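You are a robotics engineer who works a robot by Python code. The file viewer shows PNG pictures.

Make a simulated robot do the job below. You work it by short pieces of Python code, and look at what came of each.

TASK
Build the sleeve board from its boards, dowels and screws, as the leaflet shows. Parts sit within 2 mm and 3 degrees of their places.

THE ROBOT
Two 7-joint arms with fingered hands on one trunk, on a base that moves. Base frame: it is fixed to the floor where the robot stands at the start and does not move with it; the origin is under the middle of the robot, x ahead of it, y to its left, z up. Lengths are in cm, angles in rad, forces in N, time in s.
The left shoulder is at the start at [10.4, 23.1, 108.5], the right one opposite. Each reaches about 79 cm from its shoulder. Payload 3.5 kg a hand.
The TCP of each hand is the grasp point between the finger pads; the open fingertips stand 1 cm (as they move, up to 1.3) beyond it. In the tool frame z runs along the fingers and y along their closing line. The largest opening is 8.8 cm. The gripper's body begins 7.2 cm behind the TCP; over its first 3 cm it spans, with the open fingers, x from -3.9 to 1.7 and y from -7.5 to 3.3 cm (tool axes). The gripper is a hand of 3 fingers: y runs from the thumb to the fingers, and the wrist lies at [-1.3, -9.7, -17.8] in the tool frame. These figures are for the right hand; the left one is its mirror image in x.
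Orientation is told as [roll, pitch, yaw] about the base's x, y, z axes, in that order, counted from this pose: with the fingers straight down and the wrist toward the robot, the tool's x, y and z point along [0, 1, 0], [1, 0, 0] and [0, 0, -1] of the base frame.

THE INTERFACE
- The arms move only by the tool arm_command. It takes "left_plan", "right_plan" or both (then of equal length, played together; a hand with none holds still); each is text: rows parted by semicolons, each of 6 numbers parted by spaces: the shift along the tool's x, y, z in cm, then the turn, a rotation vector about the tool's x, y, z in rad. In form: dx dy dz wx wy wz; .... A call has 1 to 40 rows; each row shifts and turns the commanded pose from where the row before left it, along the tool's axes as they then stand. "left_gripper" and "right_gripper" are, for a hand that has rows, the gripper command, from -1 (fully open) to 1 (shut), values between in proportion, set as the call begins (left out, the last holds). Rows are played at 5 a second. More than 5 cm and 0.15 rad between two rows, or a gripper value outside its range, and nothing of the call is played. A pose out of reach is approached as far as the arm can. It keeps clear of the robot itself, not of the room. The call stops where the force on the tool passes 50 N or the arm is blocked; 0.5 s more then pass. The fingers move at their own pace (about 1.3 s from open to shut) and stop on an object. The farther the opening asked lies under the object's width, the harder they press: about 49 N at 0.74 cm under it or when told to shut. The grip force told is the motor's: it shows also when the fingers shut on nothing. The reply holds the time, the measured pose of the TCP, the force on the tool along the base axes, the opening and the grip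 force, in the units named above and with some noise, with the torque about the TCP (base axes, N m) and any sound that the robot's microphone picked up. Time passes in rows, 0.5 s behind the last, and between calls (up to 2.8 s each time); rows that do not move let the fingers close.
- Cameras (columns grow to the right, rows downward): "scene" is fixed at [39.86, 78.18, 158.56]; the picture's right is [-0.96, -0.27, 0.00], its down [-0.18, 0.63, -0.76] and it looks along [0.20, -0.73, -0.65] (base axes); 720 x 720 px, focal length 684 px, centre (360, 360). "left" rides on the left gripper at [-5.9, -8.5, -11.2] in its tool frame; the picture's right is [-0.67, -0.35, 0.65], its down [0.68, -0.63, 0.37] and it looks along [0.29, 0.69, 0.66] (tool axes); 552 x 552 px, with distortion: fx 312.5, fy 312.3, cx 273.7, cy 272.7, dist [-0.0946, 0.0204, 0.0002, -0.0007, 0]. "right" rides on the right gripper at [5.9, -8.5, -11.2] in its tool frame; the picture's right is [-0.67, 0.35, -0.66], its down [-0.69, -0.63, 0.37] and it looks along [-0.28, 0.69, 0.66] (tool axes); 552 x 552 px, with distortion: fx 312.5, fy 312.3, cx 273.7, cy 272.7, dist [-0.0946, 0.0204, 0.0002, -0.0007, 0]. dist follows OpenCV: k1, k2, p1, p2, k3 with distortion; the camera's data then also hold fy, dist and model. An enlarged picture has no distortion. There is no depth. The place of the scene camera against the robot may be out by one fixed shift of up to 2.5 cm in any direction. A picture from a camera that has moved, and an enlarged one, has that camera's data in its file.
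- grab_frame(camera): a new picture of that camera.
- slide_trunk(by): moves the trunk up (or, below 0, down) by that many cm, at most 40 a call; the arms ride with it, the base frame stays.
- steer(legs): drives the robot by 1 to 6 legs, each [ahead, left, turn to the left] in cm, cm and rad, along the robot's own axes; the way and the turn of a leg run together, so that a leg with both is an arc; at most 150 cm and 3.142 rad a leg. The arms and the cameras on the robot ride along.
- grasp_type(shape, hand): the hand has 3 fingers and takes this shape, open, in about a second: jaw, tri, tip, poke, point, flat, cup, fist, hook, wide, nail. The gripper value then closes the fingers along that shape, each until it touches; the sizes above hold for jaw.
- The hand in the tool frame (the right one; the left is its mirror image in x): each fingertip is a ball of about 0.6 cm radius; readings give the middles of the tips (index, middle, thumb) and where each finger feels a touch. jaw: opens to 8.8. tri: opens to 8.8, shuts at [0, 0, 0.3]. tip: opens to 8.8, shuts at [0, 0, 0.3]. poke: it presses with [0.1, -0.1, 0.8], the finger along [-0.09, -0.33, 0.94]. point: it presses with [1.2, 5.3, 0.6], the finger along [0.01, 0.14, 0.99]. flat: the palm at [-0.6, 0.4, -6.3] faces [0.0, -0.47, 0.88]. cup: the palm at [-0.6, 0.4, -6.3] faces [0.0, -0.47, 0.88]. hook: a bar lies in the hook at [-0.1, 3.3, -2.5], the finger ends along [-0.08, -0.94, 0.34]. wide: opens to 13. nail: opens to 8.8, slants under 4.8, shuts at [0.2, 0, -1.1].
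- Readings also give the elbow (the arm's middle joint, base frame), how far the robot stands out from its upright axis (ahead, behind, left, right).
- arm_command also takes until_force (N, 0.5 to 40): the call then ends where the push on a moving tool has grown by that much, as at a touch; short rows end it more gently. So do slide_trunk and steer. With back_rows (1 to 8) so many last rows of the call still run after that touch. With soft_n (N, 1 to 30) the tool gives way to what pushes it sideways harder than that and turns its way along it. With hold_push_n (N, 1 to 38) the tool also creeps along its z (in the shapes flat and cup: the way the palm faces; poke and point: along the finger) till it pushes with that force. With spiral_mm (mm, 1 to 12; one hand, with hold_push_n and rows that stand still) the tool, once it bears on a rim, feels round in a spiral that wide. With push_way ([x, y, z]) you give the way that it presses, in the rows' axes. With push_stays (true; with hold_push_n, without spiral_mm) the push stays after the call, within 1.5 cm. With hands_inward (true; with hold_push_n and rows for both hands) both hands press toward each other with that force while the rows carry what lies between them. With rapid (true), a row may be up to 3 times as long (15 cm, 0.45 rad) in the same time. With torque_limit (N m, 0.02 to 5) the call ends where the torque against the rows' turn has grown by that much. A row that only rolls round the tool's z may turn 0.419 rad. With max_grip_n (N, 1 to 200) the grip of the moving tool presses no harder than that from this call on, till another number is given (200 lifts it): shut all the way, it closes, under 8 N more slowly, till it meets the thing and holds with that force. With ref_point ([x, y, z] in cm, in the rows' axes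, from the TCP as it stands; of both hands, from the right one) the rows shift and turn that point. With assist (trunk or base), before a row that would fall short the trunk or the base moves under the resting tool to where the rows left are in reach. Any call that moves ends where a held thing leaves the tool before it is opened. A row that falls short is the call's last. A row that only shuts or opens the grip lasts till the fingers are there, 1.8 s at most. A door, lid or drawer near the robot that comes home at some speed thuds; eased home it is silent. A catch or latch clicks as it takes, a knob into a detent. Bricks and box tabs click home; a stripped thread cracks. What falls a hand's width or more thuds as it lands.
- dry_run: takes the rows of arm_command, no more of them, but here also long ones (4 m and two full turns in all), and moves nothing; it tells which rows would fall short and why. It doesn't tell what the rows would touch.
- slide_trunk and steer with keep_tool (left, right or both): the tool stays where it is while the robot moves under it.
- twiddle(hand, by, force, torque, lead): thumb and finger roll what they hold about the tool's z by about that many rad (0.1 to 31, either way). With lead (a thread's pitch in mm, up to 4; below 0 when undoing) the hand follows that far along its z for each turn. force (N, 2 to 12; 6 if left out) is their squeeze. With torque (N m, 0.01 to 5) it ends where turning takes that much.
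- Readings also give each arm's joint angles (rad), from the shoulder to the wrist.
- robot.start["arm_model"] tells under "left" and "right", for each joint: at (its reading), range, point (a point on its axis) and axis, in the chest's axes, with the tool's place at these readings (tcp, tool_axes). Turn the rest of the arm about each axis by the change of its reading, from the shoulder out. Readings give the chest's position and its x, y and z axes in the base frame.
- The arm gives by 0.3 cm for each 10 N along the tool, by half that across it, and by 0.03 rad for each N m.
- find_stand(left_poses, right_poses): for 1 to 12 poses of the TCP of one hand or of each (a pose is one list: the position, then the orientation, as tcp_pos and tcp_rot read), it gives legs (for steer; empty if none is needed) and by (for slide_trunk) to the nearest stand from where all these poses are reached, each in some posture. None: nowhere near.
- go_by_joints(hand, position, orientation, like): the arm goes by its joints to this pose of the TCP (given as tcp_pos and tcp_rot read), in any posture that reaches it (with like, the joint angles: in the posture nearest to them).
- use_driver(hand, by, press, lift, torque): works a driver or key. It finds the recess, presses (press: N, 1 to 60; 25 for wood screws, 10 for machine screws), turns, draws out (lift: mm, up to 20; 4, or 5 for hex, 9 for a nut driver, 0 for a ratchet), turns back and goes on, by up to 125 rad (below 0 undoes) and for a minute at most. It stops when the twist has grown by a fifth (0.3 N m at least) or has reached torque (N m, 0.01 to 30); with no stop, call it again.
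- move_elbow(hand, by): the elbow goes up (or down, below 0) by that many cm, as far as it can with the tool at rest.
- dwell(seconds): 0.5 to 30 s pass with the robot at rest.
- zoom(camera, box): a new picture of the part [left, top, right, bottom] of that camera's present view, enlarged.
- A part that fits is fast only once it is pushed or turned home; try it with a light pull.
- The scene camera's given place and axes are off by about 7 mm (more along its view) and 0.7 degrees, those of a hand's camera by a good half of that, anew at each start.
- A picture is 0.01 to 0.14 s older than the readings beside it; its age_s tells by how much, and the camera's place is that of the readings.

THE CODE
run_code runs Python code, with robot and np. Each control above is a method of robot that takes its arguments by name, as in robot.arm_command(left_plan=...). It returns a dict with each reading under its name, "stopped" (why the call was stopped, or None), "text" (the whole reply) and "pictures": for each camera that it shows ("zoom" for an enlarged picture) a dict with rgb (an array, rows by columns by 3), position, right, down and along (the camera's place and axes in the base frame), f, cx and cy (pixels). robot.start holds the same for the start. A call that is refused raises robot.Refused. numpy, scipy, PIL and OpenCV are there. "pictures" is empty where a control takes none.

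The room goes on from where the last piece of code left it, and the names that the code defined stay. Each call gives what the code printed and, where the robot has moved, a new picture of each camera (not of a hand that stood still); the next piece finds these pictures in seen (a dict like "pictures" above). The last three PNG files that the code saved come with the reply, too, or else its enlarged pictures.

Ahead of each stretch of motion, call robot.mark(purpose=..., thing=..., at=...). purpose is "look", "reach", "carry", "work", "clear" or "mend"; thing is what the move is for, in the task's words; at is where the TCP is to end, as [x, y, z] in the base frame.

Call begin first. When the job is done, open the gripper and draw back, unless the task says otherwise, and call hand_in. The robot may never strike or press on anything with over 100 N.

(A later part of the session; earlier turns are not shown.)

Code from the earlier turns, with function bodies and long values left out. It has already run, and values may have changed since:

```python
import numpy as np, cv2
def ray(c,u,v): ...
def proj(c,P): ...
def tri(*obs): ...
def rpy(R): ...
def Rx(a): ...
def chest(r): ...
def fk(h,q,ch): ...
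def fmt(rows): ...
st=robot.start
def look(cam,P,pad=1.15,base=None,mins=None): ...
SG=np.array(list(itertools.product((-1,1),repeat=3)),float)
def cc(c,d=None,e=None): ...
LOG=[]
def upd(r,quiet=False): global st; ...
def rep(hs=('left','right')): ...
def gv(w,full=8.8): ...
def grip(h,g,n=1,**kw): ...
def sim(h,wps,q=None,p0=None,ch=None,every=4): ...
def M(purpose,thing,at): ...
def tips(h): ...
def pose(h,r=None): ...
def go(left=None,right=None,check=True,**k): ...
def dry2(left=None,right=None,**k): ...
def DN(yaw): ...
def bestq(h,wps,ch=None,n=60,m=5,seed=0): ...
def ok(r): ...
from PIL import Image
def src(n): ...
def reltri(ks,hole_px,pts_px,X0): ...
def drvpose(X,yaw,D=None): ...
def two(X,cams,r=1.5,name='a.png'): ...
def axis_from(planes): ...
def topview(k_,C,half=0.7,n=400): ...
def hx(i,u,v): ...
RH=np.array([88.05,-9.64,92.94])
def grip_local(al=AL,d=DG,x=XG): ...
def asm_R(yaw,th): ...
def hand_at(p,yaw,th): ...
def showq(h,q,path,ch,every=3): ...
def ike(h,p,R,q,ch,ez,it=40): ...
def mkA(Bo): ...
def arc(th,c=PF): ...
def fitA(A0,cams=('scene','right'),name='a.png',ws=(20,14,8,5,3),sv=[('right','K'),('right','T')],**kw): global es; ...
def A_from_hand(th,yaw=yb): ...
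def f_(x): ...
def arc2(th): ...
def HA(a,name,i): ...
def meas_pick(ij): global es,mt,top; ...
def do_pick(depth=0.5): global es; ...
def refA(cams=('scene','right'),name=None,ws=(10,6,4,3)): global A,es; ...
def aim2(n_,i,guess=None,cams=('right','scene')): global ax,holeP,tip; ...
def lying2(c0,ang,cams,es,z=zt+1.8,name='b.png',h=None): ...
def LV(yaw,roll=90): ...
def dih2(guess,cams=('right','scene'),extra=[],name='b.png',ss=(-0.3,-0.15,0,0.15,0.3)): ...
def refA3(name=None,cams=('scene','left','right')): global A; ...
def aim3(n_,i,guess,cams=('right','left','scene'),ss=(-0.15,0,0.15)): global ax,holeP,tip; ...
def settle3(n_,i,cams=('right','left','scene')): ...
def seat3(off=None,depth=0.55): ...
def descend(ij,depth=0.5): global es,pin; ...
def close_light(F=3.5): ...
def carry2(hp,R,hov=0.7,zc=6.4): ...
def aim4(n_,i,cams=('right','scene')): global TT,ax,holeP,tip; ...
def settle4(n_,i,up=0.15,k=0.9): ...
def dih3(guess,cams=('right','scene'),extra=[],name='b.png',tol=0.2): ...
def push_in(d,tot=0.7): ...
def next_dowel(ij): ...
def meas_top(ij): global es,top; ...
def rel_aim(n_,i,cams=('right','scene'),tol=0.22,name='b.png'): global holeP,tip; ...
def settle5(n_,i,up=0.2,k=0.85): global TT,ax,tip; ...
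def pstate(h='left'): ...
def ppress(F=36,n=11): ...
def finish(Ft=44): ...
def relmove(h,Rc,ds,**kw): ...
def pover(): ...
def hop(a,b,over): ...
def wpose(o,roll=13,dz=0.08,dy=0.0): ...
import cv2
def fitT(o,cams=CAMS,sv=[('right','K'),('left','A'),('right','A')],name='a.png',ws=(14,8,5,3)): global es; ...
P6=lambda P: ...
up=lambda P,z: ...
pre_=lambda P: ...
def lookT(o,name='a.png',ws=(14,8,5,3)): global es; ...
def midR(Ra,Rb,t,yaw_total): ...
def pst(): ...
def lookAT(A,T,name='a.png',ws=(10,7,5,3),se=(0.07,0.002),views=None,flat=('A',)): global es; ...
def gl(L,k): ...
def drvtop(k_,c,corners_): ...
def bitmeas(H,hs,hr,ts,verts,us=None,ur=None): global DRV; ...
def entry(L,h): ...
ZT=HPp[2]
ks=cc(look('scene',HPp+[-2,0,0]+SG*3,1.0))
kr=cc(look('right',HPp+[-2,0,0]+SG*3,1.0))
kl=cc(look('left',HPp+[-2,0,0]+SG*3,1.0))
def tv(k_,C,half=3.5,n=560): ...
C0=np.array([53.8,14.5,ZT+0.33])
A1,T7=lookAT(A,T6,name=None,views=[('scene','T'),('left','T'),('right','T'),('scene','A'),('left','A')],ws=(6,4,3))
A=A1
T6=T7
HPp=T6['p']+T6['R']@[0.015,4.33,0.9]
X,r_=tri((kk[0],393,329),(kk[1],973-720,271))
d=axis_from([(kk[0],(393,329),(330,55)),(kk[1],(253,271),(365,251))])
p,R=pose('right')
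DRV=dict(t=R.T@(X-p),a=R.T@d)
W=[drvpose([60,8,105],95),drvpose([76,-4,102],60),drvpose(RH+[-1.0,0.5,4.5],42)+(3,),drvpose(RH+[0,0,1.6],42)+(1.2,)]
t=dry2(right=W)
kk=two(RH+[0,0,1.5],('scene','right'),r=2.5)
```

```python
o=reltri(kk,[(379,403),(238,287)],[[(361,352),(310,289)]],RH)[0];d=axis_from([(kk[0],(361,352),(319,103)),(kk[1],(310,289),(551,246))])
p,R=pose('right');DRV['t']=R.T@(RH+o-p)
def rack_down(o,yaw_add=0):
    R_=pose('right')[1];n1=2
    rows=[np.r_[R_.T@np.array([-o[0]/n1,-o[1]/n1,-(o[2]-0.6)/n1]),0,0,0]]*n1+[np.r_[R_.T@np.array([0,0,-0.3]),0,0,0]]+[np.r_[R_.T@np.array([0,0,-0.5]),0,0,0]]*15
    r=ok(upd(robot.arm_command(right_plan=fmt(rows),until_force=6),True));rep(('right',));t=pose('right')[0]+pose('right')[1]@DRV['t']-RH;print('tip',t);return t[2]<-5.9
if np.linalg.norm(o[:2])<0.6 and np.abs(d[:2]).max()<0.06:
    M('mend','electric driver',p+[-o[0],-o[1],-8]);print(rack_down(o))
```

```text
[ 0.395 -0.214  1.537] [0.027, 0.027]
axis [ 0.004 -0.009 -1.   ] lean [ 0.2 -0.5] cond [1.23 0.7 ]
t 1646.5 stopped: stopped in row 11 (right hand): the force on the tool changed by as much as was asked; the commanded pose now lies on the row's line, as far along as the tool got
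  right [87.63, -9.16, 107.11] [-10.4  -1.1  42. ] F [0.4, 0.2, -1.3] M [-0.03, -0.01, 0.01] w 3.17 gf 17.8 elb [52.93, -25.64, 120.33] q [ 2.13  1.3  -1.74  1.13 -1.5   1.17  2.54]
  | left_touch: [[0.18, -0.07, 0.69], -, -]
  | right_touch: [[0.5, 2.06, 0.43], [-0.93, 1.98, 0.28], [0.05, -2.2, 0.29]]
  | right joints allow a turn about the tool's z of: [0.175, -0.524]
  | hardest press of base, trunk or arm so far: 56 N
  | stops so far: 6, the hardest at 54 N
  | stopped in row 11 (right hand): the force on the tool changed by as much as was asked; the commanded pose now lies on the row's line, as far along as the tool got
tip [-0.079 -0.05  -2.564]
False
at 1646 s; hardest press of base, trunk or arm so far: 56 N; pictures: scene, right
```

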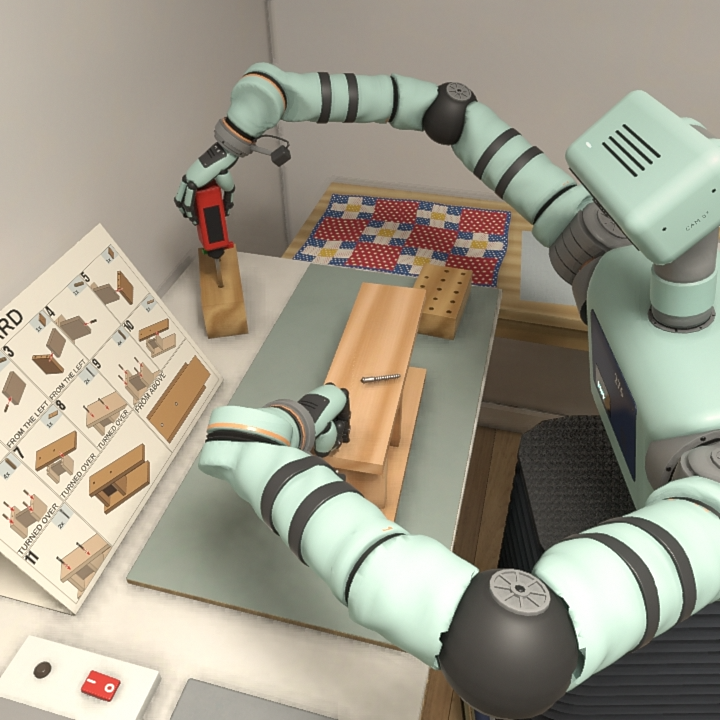

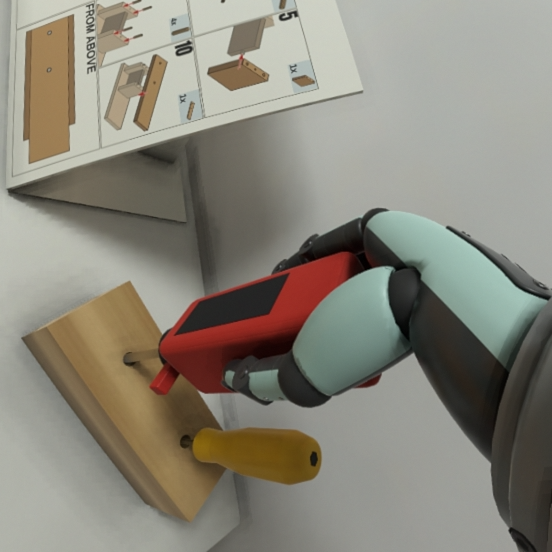

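```python
R_=pose('right')[1]
rows=[np.r_[R_.T@np.array([0.08,0.05,-0.2]),0,0,0]]+[np.r_[R_.T@np.array([0,0,-0.45]),0,0,0]]*10
r=ok(upd(robot.arm_command(right_plan=fmt(rows),until_force=6),True));rep(('right',));print('tip',pose('right')[0]+pose('right')[1]@DRV['t']-RH)
kk=two(RH+[0,0,0.5],('scene','right'),r=1.5)
```

```text
t 1647.6 stopped: stopped in row 3 (right hand): the force on the tool changed by as much as was asked; the commanded pose now lies on the row's line, as far along as the tool got
  right [87.65, -9.16, 107.1] [-10.4  -1.1  42. ] F [-0.1, -0.2, 0.0] M [-0.03, 0.0, 0.01] w 3.18 gf 17.7 elb [52.93, -25.64, 120.33] q [ 2.13  1.29 -1.74  1.13 -1.5   1.17  2.54]
  | left_touch: [[0.22, -0.08, 0.73], -, -]
  | right_touch: [[0.48, 1.91, 0.41], [-0.91, 1.94, 0.28], [0.09, -2.22, 0.3]]
  | right joints allow a turn about the tool's z of: [0.175, -0.524]
  | hardest press of base, trunk or arm so far: 56 N
  | stops so far: 6, the hardest at 54 N
  | stopped in row 3 (right hand): the force on the tool changed by as much as was asked; the commanded pose now lies on the row's line, as far along as the tool got
tip [-0.059 -0.05  -2.574]
at 1648 s; hardest press of base, trunk or arm so far: 56 N; pictures: scene, a.png
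```

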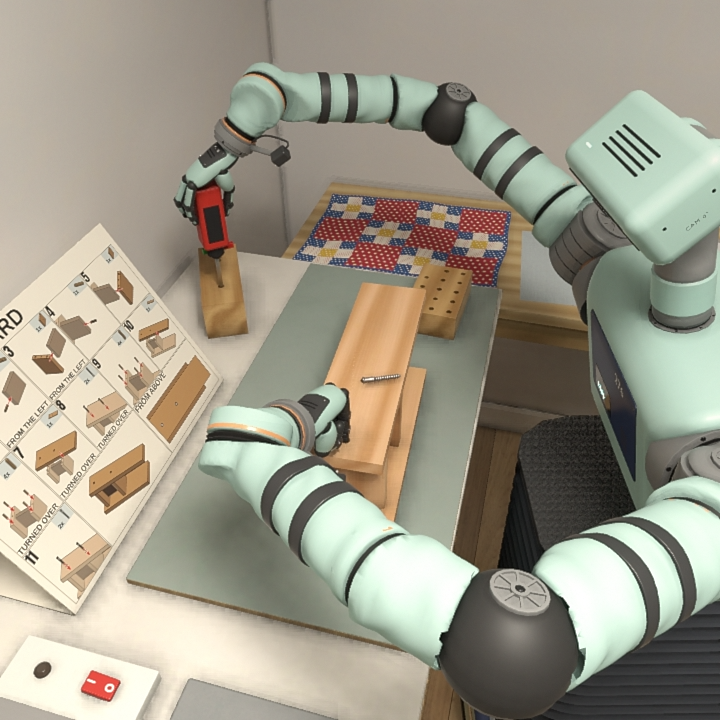

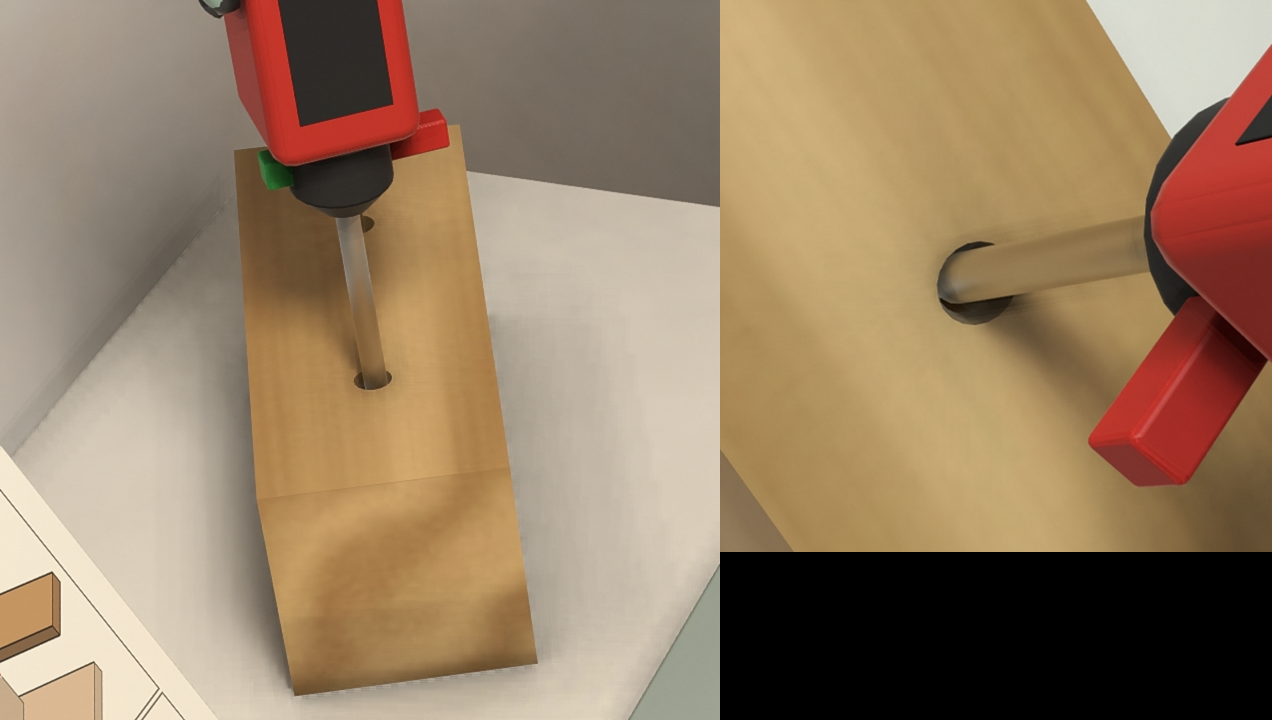

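```python
def shank_off(ks,holes,lines,X0,z):
    Ns=[];bs_=[]
    for k_,h_,(a_,b_) in zip(ks,holes,lines):
        off=proj(k_,X0[None])[0]-np.array(h_);o_,r1=ray(k_,*(a_+off));r2=ray(k_,*(b_+off))[1];n_=np.cross(r1,r2);n_/=np.linalg.norm(n_);Ns.append(n_);bs_.append(n_@o_)
    X=np.linalg.solve(np.array(Ns+[[0,0,1.]]),bs_+[z]);d=np.cross(*Ns);d/=-np.linalg.norm(d)*np.sign(d[2]);print('off',(X-X0).round(3),'lean',np.degrees(d[:2]).round(1));return X-X0
o=shank_off(kk,[(372,379),(256,282)],[((374,379),(349,217)),((256,273),(420,243))],RH,RH[2]-0.5)
R_=pose('right')[1]
rows=[np.r_[R_.T@np.array([-o[0]*0.6,-o[1]*0.6,0.1]),0,0,0],np.r_[R_.T@np.array([-o[0]*0.5,-o[1]*0.5,0]),0,0,0],np.r_[R_.T@np.array([0,0,-0.2]),0,0,0]]+[np.r_[R_.T@np.array([0,0,-0.45]),0,0,0]]*10
r=ok(upd(robot.arm_command(right_plan=fmt(rows),until_force=6),True));rep(('right',));print('tip',pose('right')[0]+pose('right')[1]@DRV['t']-RH)
kk=two(RH+[0,0,0.5],('scene','right'),r=1.5)
```

```text
off [-0.122  0.116 -0.5  ] lean [ 0.9 -0.5]
t 1650.8 stopped: stopped in row 13 (right hand): the force on the tool changed by as much as was asked; the commanded pose now lies on the row's line, as far along as the tool got
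  right [87.86, -9.24, 103.24] [-10.4  -1.1  42. ] F [0.0, 0.1, -0.6] M [0.02, 0.02, 0.02] w 3.17 gf 17.6 elb [53.12, -26.57, 118.73] q [ 2.06  1.31 -1.72  1.19 -1.5   1.08  2.6 ]
  | left_touch: [[0.25, -0.08, 0.64], -, -]
  | right_touch: [[0.52, 2.03, 0.38], [-0.91, 2.06, 0.28], [0.02, -2.19, 0.27]]
  | right joints allow a turn about the tool's z of: [0.175, -0.698]
  | hardest press of base, trunk or arm so far: 56 N
  | stops so far: 6, the hardest at 54 N
  | stopped in row 13 (right hand): the force on the tool changed by as much as was asked; the commanded pose now lies on the row's line, as far along as the tool got
tip [ 0.151 -0.13  -6.434]
at 1651 s; hardest press of base, trunk or arm so far: 56 N; pictures: scene, right, a.png
```

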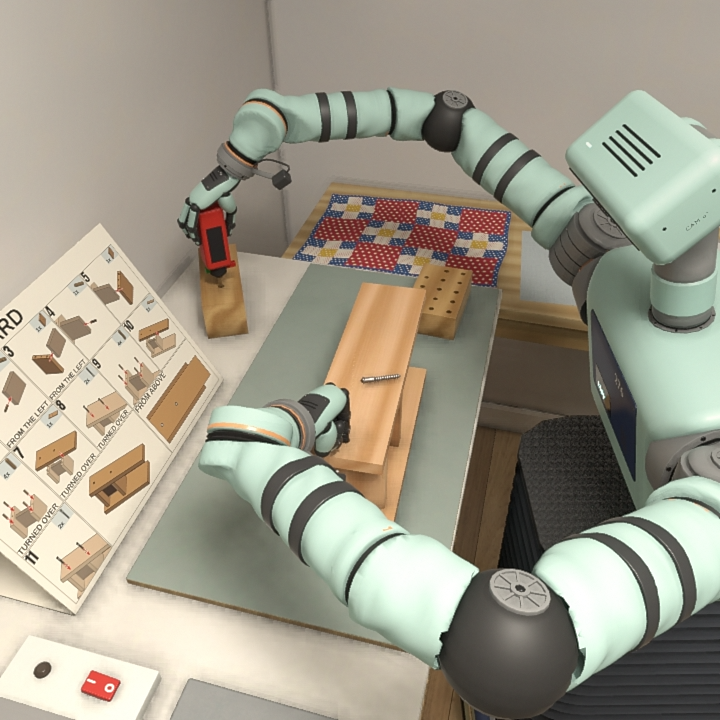

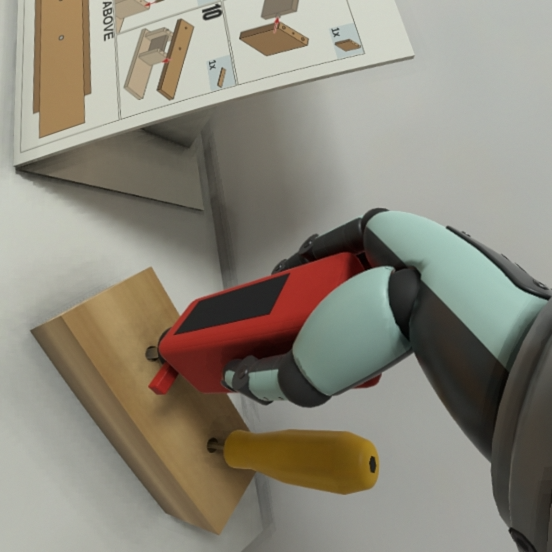

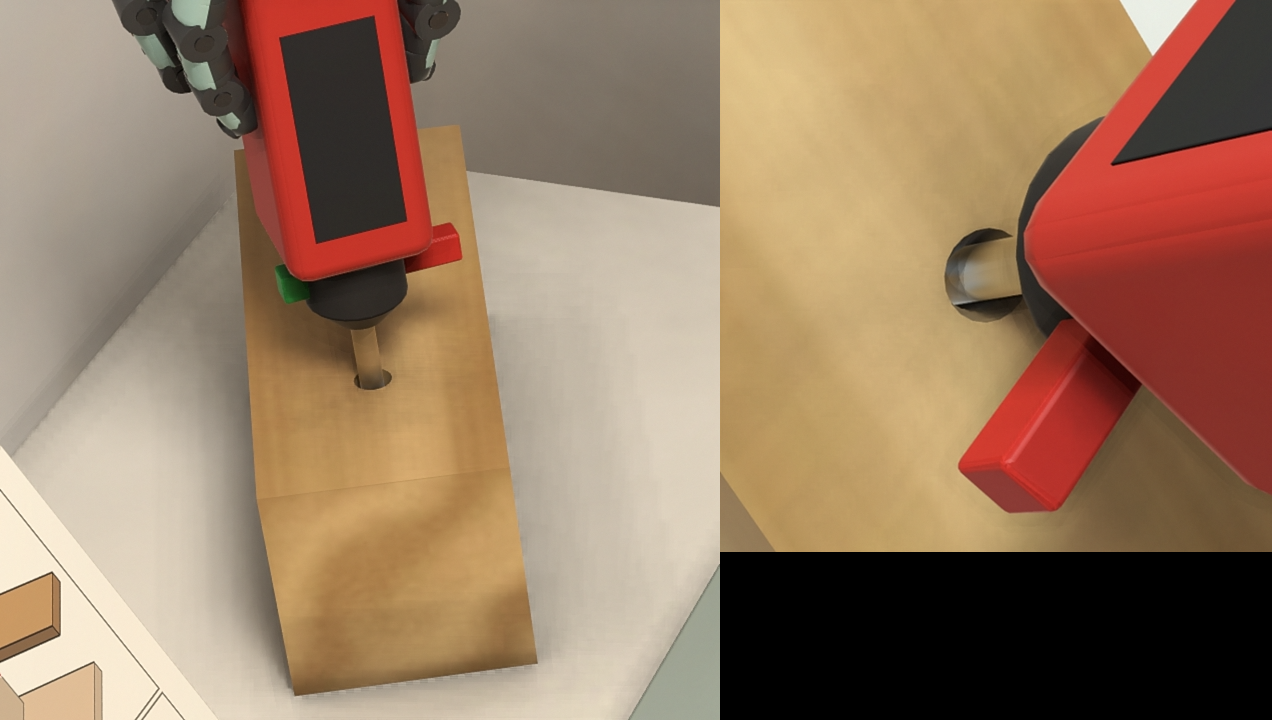

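```python
from collections import Counter
print(Counter(L.get('right_shape') for L in LOG))
for i,L in enumerate(LOG):
    if L.get('right_shape') in('tip','tri') and 3<L['right_gripper_force']<15 and i>380 and i<430: print(i,entry(L,'right'))
SH=np.array([55.87,15.33,HPp[2]+0.47]);SU=np.array([np.cos(np.radians(207.2)),np.sin(np.radians(207.2)),-0.03]);PIN=SH+1.1*SU;print(PIN)
ch=chest(st);print('shoulder',fk('right',np.array(st['right_joint angles']),ch)[2][1])
for r0,r1,y1 in ((17,-73,100),(17,-73,110),(35,-55,117)):
    print('==',r0,r1,y1)
    Rp=LV(117.2,r0);Ri=LV(y1,r1);c_=np.array([0.2,0,-1.1]) if r0==17 else np.array([0,0,0.3])
    W=[(np.array([86,-8,113.]),DN(50)),(np.array([64,8,110.]),LV(100,r0*0.7)),(PIN+[0,0,0.25]-Rp@c_,Rp),(PIN+[0,0,4]-Rp@c_,Rp),(HPp+[0,0,4.6]-Ri@c_,Ri),(HPp+[0,0,2.4]-Ri@c_,Ri)]
    sim('right',W,every=7);print(dry2(right=W)[:300]);print('cam',W[-1][0]+Ri@[5.9,-8.5,-11.2])
```

```text
Counter({'jaw': 229, 'tip': 171, 'poke': 40, 'wide': 40, 'nail': 33})
402 1344.3 r tip [ 51.35 -20.    93.27] [-0.  0. 60.] F[0. 0. 1.] w0.16 gf5.0 [[0.01, 0.79, 0.37], [-0.75, -0.36, -4.46], [-0.07, -0.78, 0.29]] q[ 1.5  1.6 -1.2  1.9 -1.4  1.   2.4]
403 1347.5 r tip [ 55.26   1.74 103.24] [ 0.  0. 80.] F[-0.  1.  0.] w0.22 gf5.3 [[0.18, 0.39, 0.31], [-0.77, -0.22, -4.83], [-0.03, -0.5, 0.11]] q[ 1.9  1.  -1.2  1.5 -1.5  1.4  2.3]
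423 1389.9 r tip [ 58.94  25.99 101.8 ] [-0. -0. 80.] F[-1.  0.  1.] w0.37 gf3.9 [[0.11, 0.89, 0.27], [-0.77, -0.34, -4.51], [0.05, -0.82, 0.26]] q[ 2.1  0.1 -1.2  0.4 -1.5  1.4  2.1]
426 1392.9 r tip [ 58.89  25.57 100.87] [-0. -5. 80.] F[-0.  1.  0.] w0.39 gf3.3 [[0.05, 0.81, 0.2], [-0.77, -0.34, -4.51], [-0.02, -0.91, 0.27]] q[ 2.   0.2 -1.2  0.7 -1.5  1.3  2.3]
[ 54.892  14.827 100.194]
shoulder [ 28.534 -11.979 108.322]
== 17 -73 100
0 [ 87.   -8.7 107.5] q [ 2.1   1.27 -1.7   1.04 -1.41  1.26  2.4 ] elb [ 53. -25. 120.] wr [ 80. -15. 125.] err 0.000
7 [ 69.1   4.3 110.7] q [ 2.17  1.25 -1.56  1.37 -1.14  1.62  2.02] elb [ 53. -24. 122.] wr [ 73.  -5. 128.] err 0.000
14 [ 54.8  14.8 103.1] q [ 2.07  1.04 -1.48  1.71 -1.01  1.42  2.03] elb [ 56. -19. 120.] wr [ 64.   9. 120.] err 0.000
21 [ 56.   14.9 103.7] q [ 2.32  1.26 -1.62  2.32 -1.85  0.82  2.86] elb [ 51. -24. 124.] wr [ 50.   4. 120.] err 0.000
27 [ 56.9  15.  102. ] q [ 1.95  1.18 -1.33  2.48 -2.83  1.25  2.97] elb [ 55. -23. 118.] wr [ 46.   4. 114.] err 0.206
right hand would fall short: row 27, 28, 29 (row 27: joint 4, 7 at its end (1 is at the shoulder); short by 0.1 cm and 0.122 rad; the last pose is in reach with the trunk moved by 5.0 cm; with assist the robot looks for a place from which the rows are in reach)
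right fingertips at the last pose, as 
cam [46.151  4.457 99.659]
== 17 -73 110
0 [ 87.   -8.7 107.5] q [ 2.1   1.27 -1.7   1.04 -1.41  1.25  2.4 ] elb [ 53. -25. 120.] wr [ 80. -15. 125.] err 0.000
7 [ 69.2   4.2 110.7] q [ 2.17  1.25 -1.56  1.37 -1.14  1.62  2.02] elb [ 53. -25. 122.] wr [ 73.  -5. 128.] err 0.000
14 [ 54.8  14.8 103.1] q [ 2.07  1.03 -1.48  1.71 -1.    1.43  2.02] elb [ 56. -19. 119.] wr [ 64.   9. 120.] err 0.000
21 [ 56.   15.  103.7] q [ 2.24  1.3  -1.57  2.3  -1.72  0.75  2.67] elb [ 51. -26. 123.] wr [ 51.   3. 119.] err 0.000
27 [ 56.9  15.2 102. ] q [ 0.95  0.8  -0.4   2.48 -2.83  1.41  2.05] elb [ 54. -26.  98.] wr [ 49.   0. 109.] err 0.137
right hand would fall short: row 27, 28, 29 (row 27: joint 4, 7 at its end (1 is at the shoulder); short by 0.1 cm and 0.122 rad; another posture of the arm reaches the last pose; with assist the robot looks for a place from which the rows are in reach)
right fingertips at the last pose, as now bent
cam [48.094  2.934 99.659]
== 35 -55 117
0 [ 87.   -8.7 107.5] q [ 2.1   1.27 -1.7   1.04 -1.41  1.26  2.4 ] elb [ 53. -25. 120.] wr [ 80. -15. 125.] err 0.000
7 [ 70.2   3.5 110.8] q [ 2.15  1.18 -1.59  1.2  -1.12  1.79  1.96] elb [ 54. -23. 121.] wr [ 76.  -6. 128.] err 0.000
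14 [ 55.1  14.9 104.4] q [ 2.04  0.89 -1.51  1.44 -0.93  1.77  1.92] elb [ 57. -15. 118.] wr [ 69.  11. 119.] err 0.000
21 [ 55.4  14.8 104.5] q [ 2.14  1.23 -1.44  2.06 -1.24  1.    2.23] elb [ 53. -24. 121.] wr [ 56.   4. 122.] err 0.000
27 [ 55.6  14.7 102.3] q [ 1.03  0.52 -0.23  2.48 -2.83  1.98  1.78] elb [ 53. -16.  90.] wr [ 48.  -0. 114.] err 0.010
every row is in reach
right fingertips at the last pose, as now bent (base frame): [[54.7, 16.7, 101.6], [55.4, 17.1, 102.8], [57.1, 12.5, 102.1]]
cam [ 48.279   1.408 103.92 ]
at 1651 s; hardest press of base, trunk or arm so far: 56 N; pictures: scene
```

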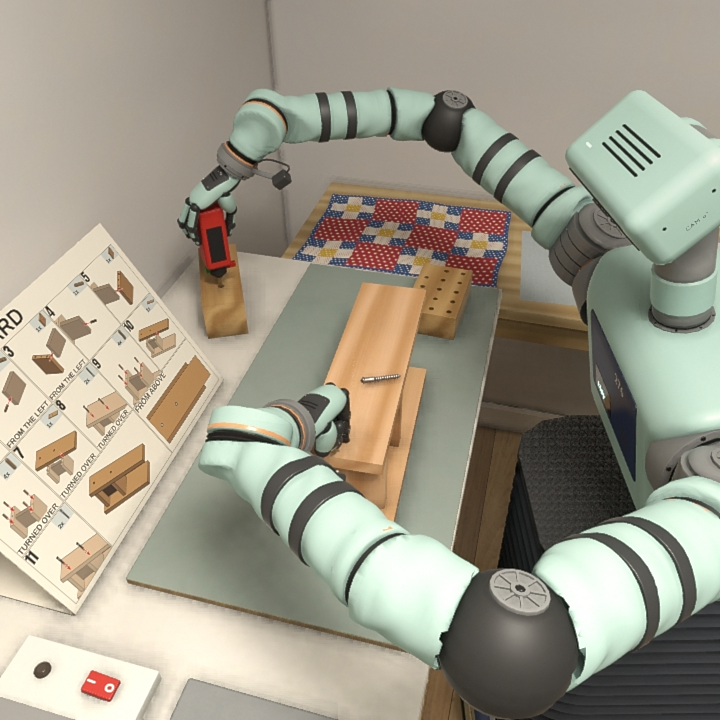

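```python
c_=np.array([-0.25,0,-1.1])
for r0,r1,y1 in ((0,73,-100),(0,73,-90),(0,73,-75)):
    print('==',r0,r1,y1)
    Rp=LV(-62.8,r0);Ri=LV(y1,r1)
    W=[(pose('left')[0]+[0,0,4],pose('left')[1]),(PIN+[0,0,3]-Rp@c_,Rp),(PIN+[0,0,0.25]-Rp@c_,Rp),(PIN+[0,0,4]-Rp@c_,Rp),(HPp+[0,0,4.6]-Ri@c_,Ri),(HPp+[0,0,2.4]-Ri@c_,Ri)]
    sim('left',W,every=4);print(dry2(left=W)[:300]);print('cam',W[-1][0]+Ri@[-5.9,-8.5,-11.2])
bestq('left',[W[-2],W[-1]]);
Ri=LV(-100,73);bestq('left',[(HPp+[0,0,4.6]-Ri@c_,Ri),(HPp+[0,0,2.4]-Ri@c_,Ri)]);
```

```text
== 0 73 -100
0 [ 55.5  25.3 104.2] q [ 2.    1.11 -1.56  1.59 -0.62  1.39  1.43] elb [ 35.  54. 118.] wr [ 60.  40. 117.] err 0.000
4 [ 55.2  18.3 102.8] q [ 2.33  1.03 -1.79  1.87 -0.74  0.78  2.26] elb [ 35.  50. 125.] wr [ 54.  30. 119.] err 0.000
8 [ 55.2  14.9 103.1] q [ 2.59  0.88 -1.98  1.93 -0.83  0.59  2.69] elb [ 34.  45. 130.] wr [ 51.  24. 121.] err 0.000
12 [ 55.8  14.8 103.5] q [ 2.86  0.82 -2.26  2.14 -1.04  0.04  2.89] elb [ 29.  41. 135.] wr [ 46.  24. 119.] err 0.000
16 [ 56.4  14.7 103.9] q [ 2.93  0.74 -2.41  2.31 -0.41 -0.53  2.16] elb [ 29.  39. 136.] wr [ 43.  25. 115.] err 0.000
20 [ 56.9  14.6 102.1] q [ 2.79  0.66 -2.49  2.38 -0.39 -1.05  1.94] elb [ 33.  38. 134.] wr [ 42.  27. 108.] err 0.000
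every row is in reach
left fingertips at the last pose, as now bent (base frame): [[57.3, 15.1, 100.6], [53.8, 15.8, 102.8], [53.9, 15.8, 101.4]]
cam [46.166 25.129 99.707]
== 0 73 -90
0 [ 55.5  25.2 104.1] q [ 2.    1.11 -1.56  1.6  -0.62  1.39  1.44] elb [ 35.  54. 118.] wr [ 60.  40. 117.] err 0.000
4 [ 55.2  18.1 102.7] q [ 2.34  1.02 -1.81  1.88 -0.74  0.77  2.29] elb [ 35.  50. 125.] wr [ 54.  30. 119.] err 0.000
8 [ 55.2  14.9 103.2] q [ 2.61  0.88 -1.99  1.94 -0.84  0.57  2.71] elb [ 33.  44. 131.] wr [ 51.  24. 121.] err 0.000
12 [ 55.9  14.9 103.6] q [ 2.94  0.74 -2.34  2.13 -1.05 -0.01  2.97] elb [ 28.  38. 136.] wr [ 46.  23. 119.] err 0.031
16 [ 56.5  14.8 104. ] q [ 2.9   0.74 -2.32  2.36  0.06 -0.66  1.76] elb [ 29.  39. 136.] wr [ 41.  24. 114.] err 0.000
19 [ 57.   14.8 102.1] q [ 2.75  0.67 -2.34  2.43  0.01 -1.11  1.71] elb [ 34.  38. 133.] wr [ 40.  24. 108.] err 0.000
every row is in reach
left fingertips at the last pose, as now bent (base frame): [[57.3, 15.3, 100.6], [53.8, 15.4, 102.8], [53.9, 15.4, 101.4]]
cam [44.518 23.294 99.707]
== 0 73 -75
0 [ 55.5  25.3 104.2] q [ 2.    1.11 -1.56  1.59 -0.62  1.39  1.43] elb [ 35.  54. 118.] wr [ 60.  40. 117.] err 0.000
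4 [ 55.2  18.3 102.8] q [ 2.33  1.03 -1.79  1.87 -0.74  0.78  2.26] elb [ 35.  50. 125.] wr [ 54.  30. 119.] err 0.000
8 [ 55.2  14.9 103.1] q [ 2.61  0.87 -1.99  1.93 -0.83  0.59  2.71] elb [ 34.  44. 131.] wr [ 51.  24. 121.] err 0.000
12 [ 55.8  15.  103.6] q [ 2.94  0.72 -2.31  2.08 -1.03  0.13  2.97] elb [ 29.  38. 136.] wr [ 47.  22. 120.] err 0.070
16 [ 56.5  15.1 104. ] q [ 2.94  0.81 -2.25  2.06 -1.47  0.22  2.97] elb [ 28.  40. 136.] wr [ 47.  23. 123.] err 0.334
19 [ 56.9  15.1 102.1] q [ 2.04  0.91 -1.34  2.37 -2.83  1.31  2.97] elb [ 39.  50. 119.] wr [ 41.  22. 115.] err 0.206
left hand would fall short: row 19, 20, 21, 22 (row 19: joint 5, 7 at its end (1 is at the shoulder); short by 0.2 cm and 0.122 rad; another posture of the arm reaches the last pose; with assist the robot looks for a place from which the rows are in reach)
left fingertips at the last pose, as now be
cam [42.703 20.077 99.707]
  marg 0.11 [ 0.89 -0.17 -0.49  2.4   2.42  2.04  1.27] -> [ 0.79 -0.17 -0.53  2.4   2.46  1.93  1.3 ] elbmin 82 sing 1.93
  marg 0.11 [ 0.92 -0.1  -0.51  2.4   0.69 -2.05 -0.42] -> [ 0.86 -0.04 -0.57  2.41  0.62 -1.94 -0.44] elbmin 83 sing 1.94
  marg 0.11 [ 0.77 -0.37 -0.45  2.39  0.54 -2.02 -0.75] -> [ 0.71 -0.3  -0.5   2.4   0.51 -1.91 -0.76] elbmin 81 sing 1.91
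  marg 0.10 [ 0.99  0.02 -0.55  2.41  2.52  2.04  1.49] -> [ 0.9   0.02 -0.59  2.41  2.53  1.94  1.52] elbmin 83 sing 1.94
  marg 0.09 [ 1.15  0.25 -0.66  2.41  0.83 -1.99 -0.01] -> [ 1.1   0.29 -0.72  2.42  0.74 -1.91 -0.03] elbmin 89 sing 1.91
  marg 0.15 [ 0.97  0.21 -0.35  2.36  1.24 -1.67 -0.67] -> [ 0.89  0.2  -0.37  2.37  1.19 -1.61 -0.75] elbmin 84 sing 1.61
  marg 0.14 [ 1.09  0.5  -0.51  2.37  1.16 -1.37 -0.53] -> [ 1.02  0.49 -0.53  2.37  1.11 -1.33 -0.58] elbmin 89 sing 1.33
  marg 0.13 [ 1.3   0.79 -0.75  2.38  1.01 -1.06 -0.31] -> [ 1.24  0.78 -0.78  2.39  0.95 -1.04 -0.34] elbmin 97 sing 1.04
  marg 0.13 [ 2.68  0.87 -2.29  2.38  2.39  0.8  -1.94] -> [ 2.62  0.83 -2.3   2.39  2.35  0.88 -1.99] elbmin 130 sing 0.88
  marg 0.12 [ 1.62  1.   -1.11  2.39  0.75 -0.8   0.02] -> [ 1.55  0.98 -1.12  2.4   0.67 -0.8   0.02] elbmin 107 sing 0.80
at 1651 s; hardest press of base, trunk or arm so far: 56 N; pictures: scene
```

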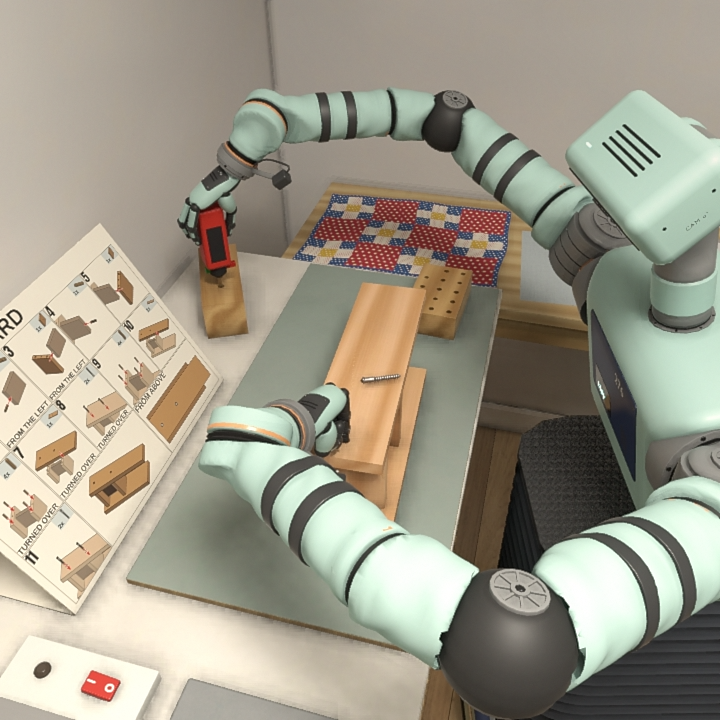

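```python
M('clear','electric driver',pose('right')[0])
grip('right',1,2,max_grip_n=4)
grip('right',gv(7.0),1,max_grip_n=18)
pl,Rl=pose('left');off=np.array([0,0,0.036*st['left_contact_force'][2]])
M('mend','screw',PIN)
ok(go(left=[(pl+off+[0,0,1.5],Rl,1.0),(np.array([55.3,22,106.0]),LV(-85,0)@Rx(0))],v=2.5))
upd(robot.grasp_type(shape='nail',hand='left'),True);print(st['left_fingertips'],st['right_touch'] if 'right_touch' in LOG[-1] else None)
```

```text
t 1651.6 stopped: None
  right [87.87, -9.24, 103.24] [-10.4  -1.3  41.9] F [-0.4, -0.8, -1.5] M [0.0, 0.01, 0.0] w 3.54 gf 5.5 elb [52.81, -26.66, 119.05] q [ 2.06  1.31 -1.72  1.19 -1.5   1.07  2.6 ]
  | left_touch: [[0.25, -0.05, 0.66], -, -]
  | right_touch: [[0.49, 2.03, 0.28], [-0.87, 1.91, 0.43], [-0.01, -2.27, 0.28]]
  | right joints allow a turn about the tool's z of: [0.175, -0.698]
  | hardest press of base, trunk or arm so far: 56 N
  | stops so far: 6, the hardest at 54 N
  tips [[0.49, 2.29, 0.44], [-0.91, 2.33, 0.43], [-0.06, -2.73, 0.27]]
t 1652.9 stopped: None
  right [87.89, -9.16, 103.2] [-10.4  -1.3  41.9] F [-0.3, 0.2, -0.3] M [-0.01, 0.03, 0.0] w 7.3 gf 0.0 elb [53.22, -26.77, 118.95] q [ 2.05  1.31 -1.72  1.19 -1.5   1.07  2.6 ]
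  | left_touch: [[0.06, -0.01, 0.64], -, -]
  | right joints allow a turn about the tool's z of: [0.175, -0.698]
  | hardest press of base, trunk or arm so far: 56 N
  | stops so far: 6, the hardest at 54 N
  tips [[0.5, 4.17, 0.37], [-0.85, 3.99, 0.3], [0.08, -4.11, 0.31]]
rows 9
t 1655.2 stopped: None
  left [55.61, 22.21, 104.87] [ -0.1   0.4 -85.2] F [-0.3, 0.0, 0.7] M [0.01, -0.04, 0.0] w 0.0 gf 0.0 elb [34.35, 50.75, 125.21] q [ 2.33  1.05 -1.72  1.76 -0.86  1.14  1.99]
  | left joints allow a turn about the tool's z of: [5.411, -0.873]
  | hardest press of base, trunk or arm so far: 56 N
  | stops so far: 6, the hardest at 54 N
[[-0.03, 4.63, 0.26], [0.87, -0.36, -3.89], [-0.02, -4.71, 0.16]] None
at 1656 s; hardest press of base, trunk or arm so far: 56 N; pictures: scene, right, left
```

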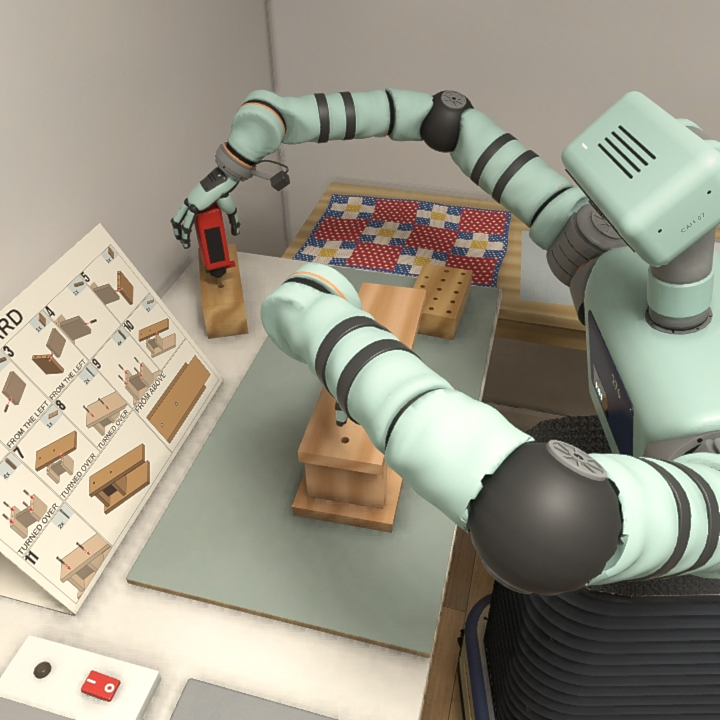

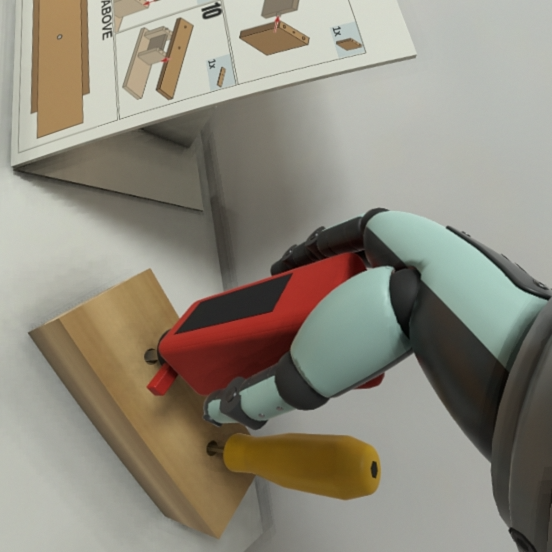

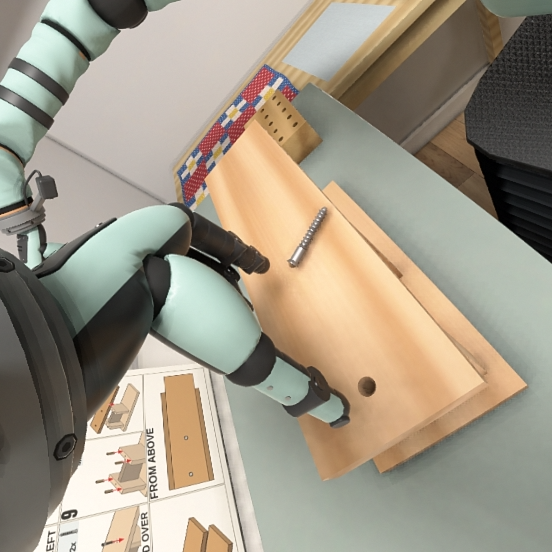

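```python
ZT=HPp[2];Rp=LV(-62.8,0);cN=np.array([-0.22,-0.12,0])
gP=(np.r_[PIN[:2],ZT-0.47+1.3]-Rp@cN,Rp);print(gP[0],dry2(left=[gP])[:200])
# close on the way, before the hand is low
M('mend','screw',gP[0])
ok(go(left=[(gP[0]+[0,1.0,3.2],Rp,1.2),gP+(0.8,)],lg=gv(1.8),still=1));print(st['left_fingertips'],tips('left'))
kl=cc(look('left',PIN+[-1,-0.5,0]+SG*2.6,1.0));Image.fromarray(np.hstack([cv2.resize(kl['rgb'],(700,700)),topview(kl,np.r_[PIN[:2],ZT+0.42],3.5,700)])).save('a.png')
```

```text
[ 55.142  14.821 100.587] every row is in reach
left fingertips at the last pose, as now bent (base frame): [[57.2, 10.8, 100.3], [55.7, 15.5, 104.5], [52.7, 19.3, 100.5]]
rows 13
t 1662.0 stopped: None
  left [55.23, 14.82, 100.63] [ -0.2  -0.1 -62.7] F [0.4, 0.2, -1.1] M [0.02, 0.01, 0.0] w 1.75 gf 0.0 elb [35.01, 45.39, 128.8] q [ 2.52  0.88 -1.93  1.96 -0.96  0.58  2.83]
  | left joints allow a turn about the tool's z of: [6.109, -0.349]
  | hardest press of base, trunk or arm so far: 56 N
  | stops so far: 6, the hardest at 54 N
[[-0.19, 1.56, -0.95], [0.66, -0.29, -3.93], [-0.23, -1.55, -1.15]] [[ 55.779  13.349 101.582]
 [ 55.692  15.389 104.558]
 [ 54.317  16.094 101.779]]
at 1662 s; hardest press of base, trunk or arm so far: 56 N; pictures: scene, left, a.png
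```

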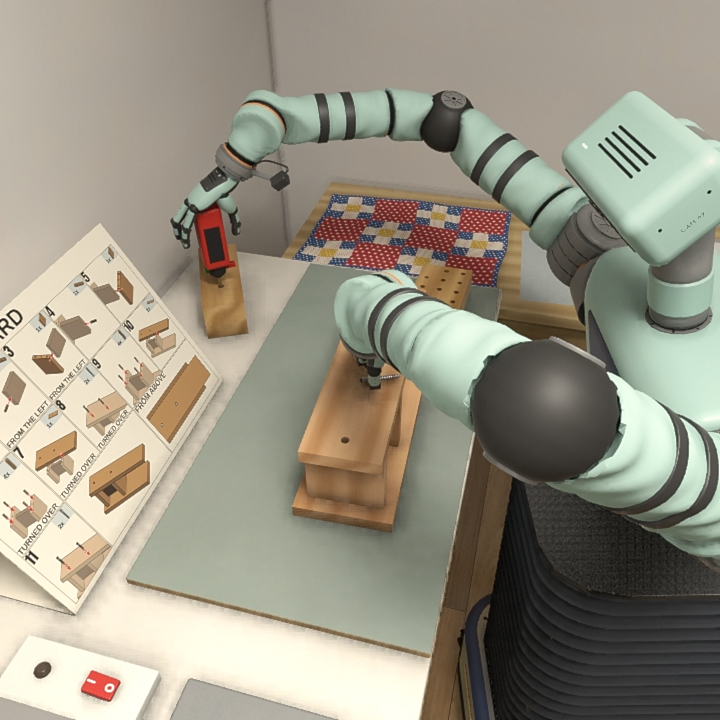

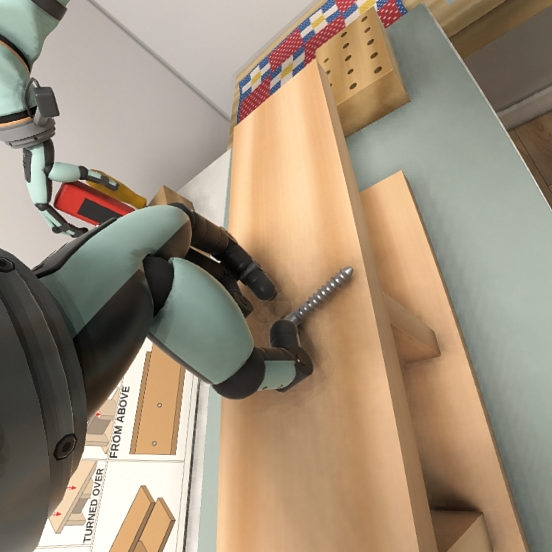

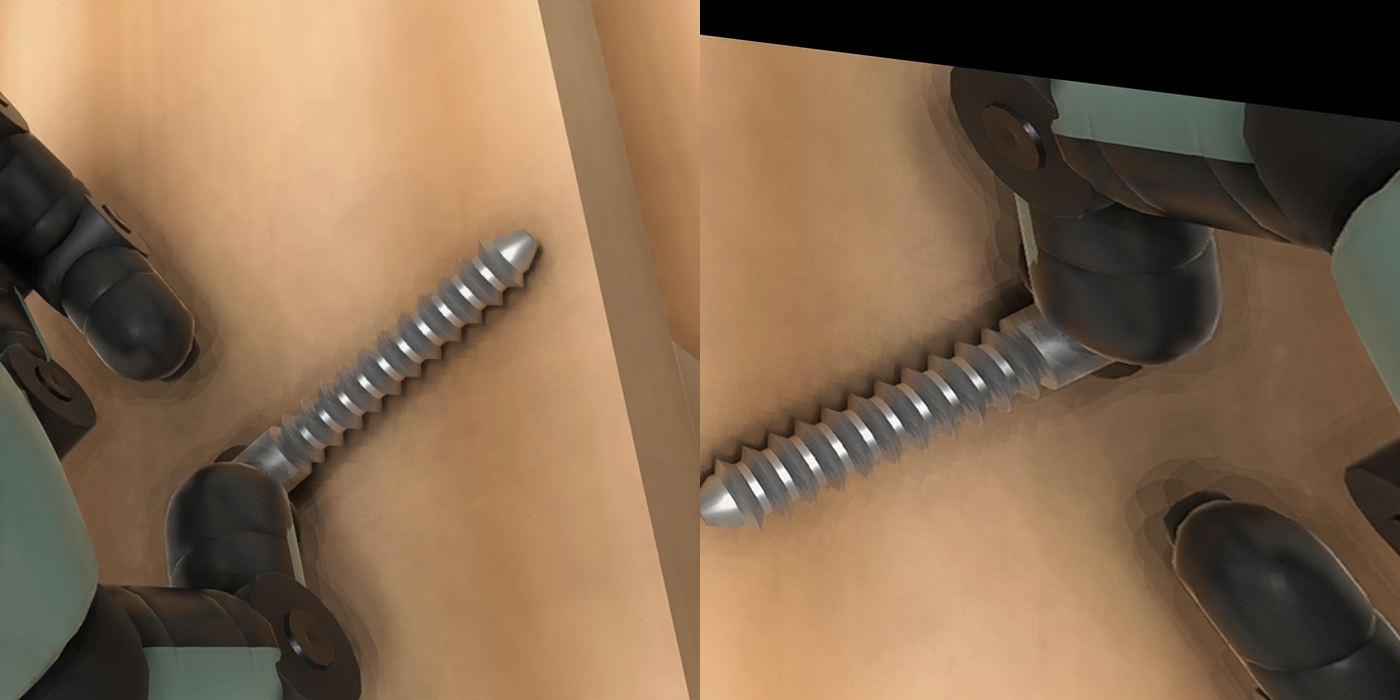

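```python
R_=pose('left')[1];rows=[np.r_[R_.T@np.array([-0.01,0.01,-0.3]),0,0,0]]*3+[np.r_[R_.T@np.array([0,0,-0.14]),0,0,0]]*7
r=ok(upd(robot.arm_command(left_plan=fmt(rows),until_force=2.0),True));rep(('left',));print(tips('left'))
kl=cc(look('left',PIN+[-1,-0.5,0]+SG*2.6,1.0));Image.fromarray(np.hstack([cv2.resize(kl['rgb'],(700,700)),topview(kl,np.r_[PIN[:2],ZT+0.42],3.5,700)])).save('a.png')
```

```text
t 1664.0 stopped: stopped in row 8 (left hand): the force on the tool changed by as much as was asked; the commanded pose now lies on the row's line, as far along as the tool got
  left [55.21, 14.85, 99.3] [ -0.2  -0.1 -62.7] F [0.2, -0.8, -0.1] M [-0.01, -0.02, 0.0] w 1.77 gf 0.1 elb [35.53, 45.36, 128.54] q [ 2.5   0.87 -1.95  1.97 -0.97  0.54  2.85]
  | left_touch: [[-0.56, 1.16, -0.42], -, -]
  | left joints allow a turn about the tool's z of: [6.109, -0.349]
  | hardest press of base, trunk or arm so far: 56 N
  | stops so far: 6, the hardest at 54 N
  | stopped in row 8 (left hand): the force on the tool changed by as much as was asked; the commanded pose now lies on the row's line, as far along as the tool got
[[ 55.759  13.379 100.252]
 [ 55.672  15.419 103.228]
 [ 54.297  16.124 100.449]]
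at 1664 s; hardest press of base, trunk or arm so far: 56 N; pictures: scene, left, a.png
```

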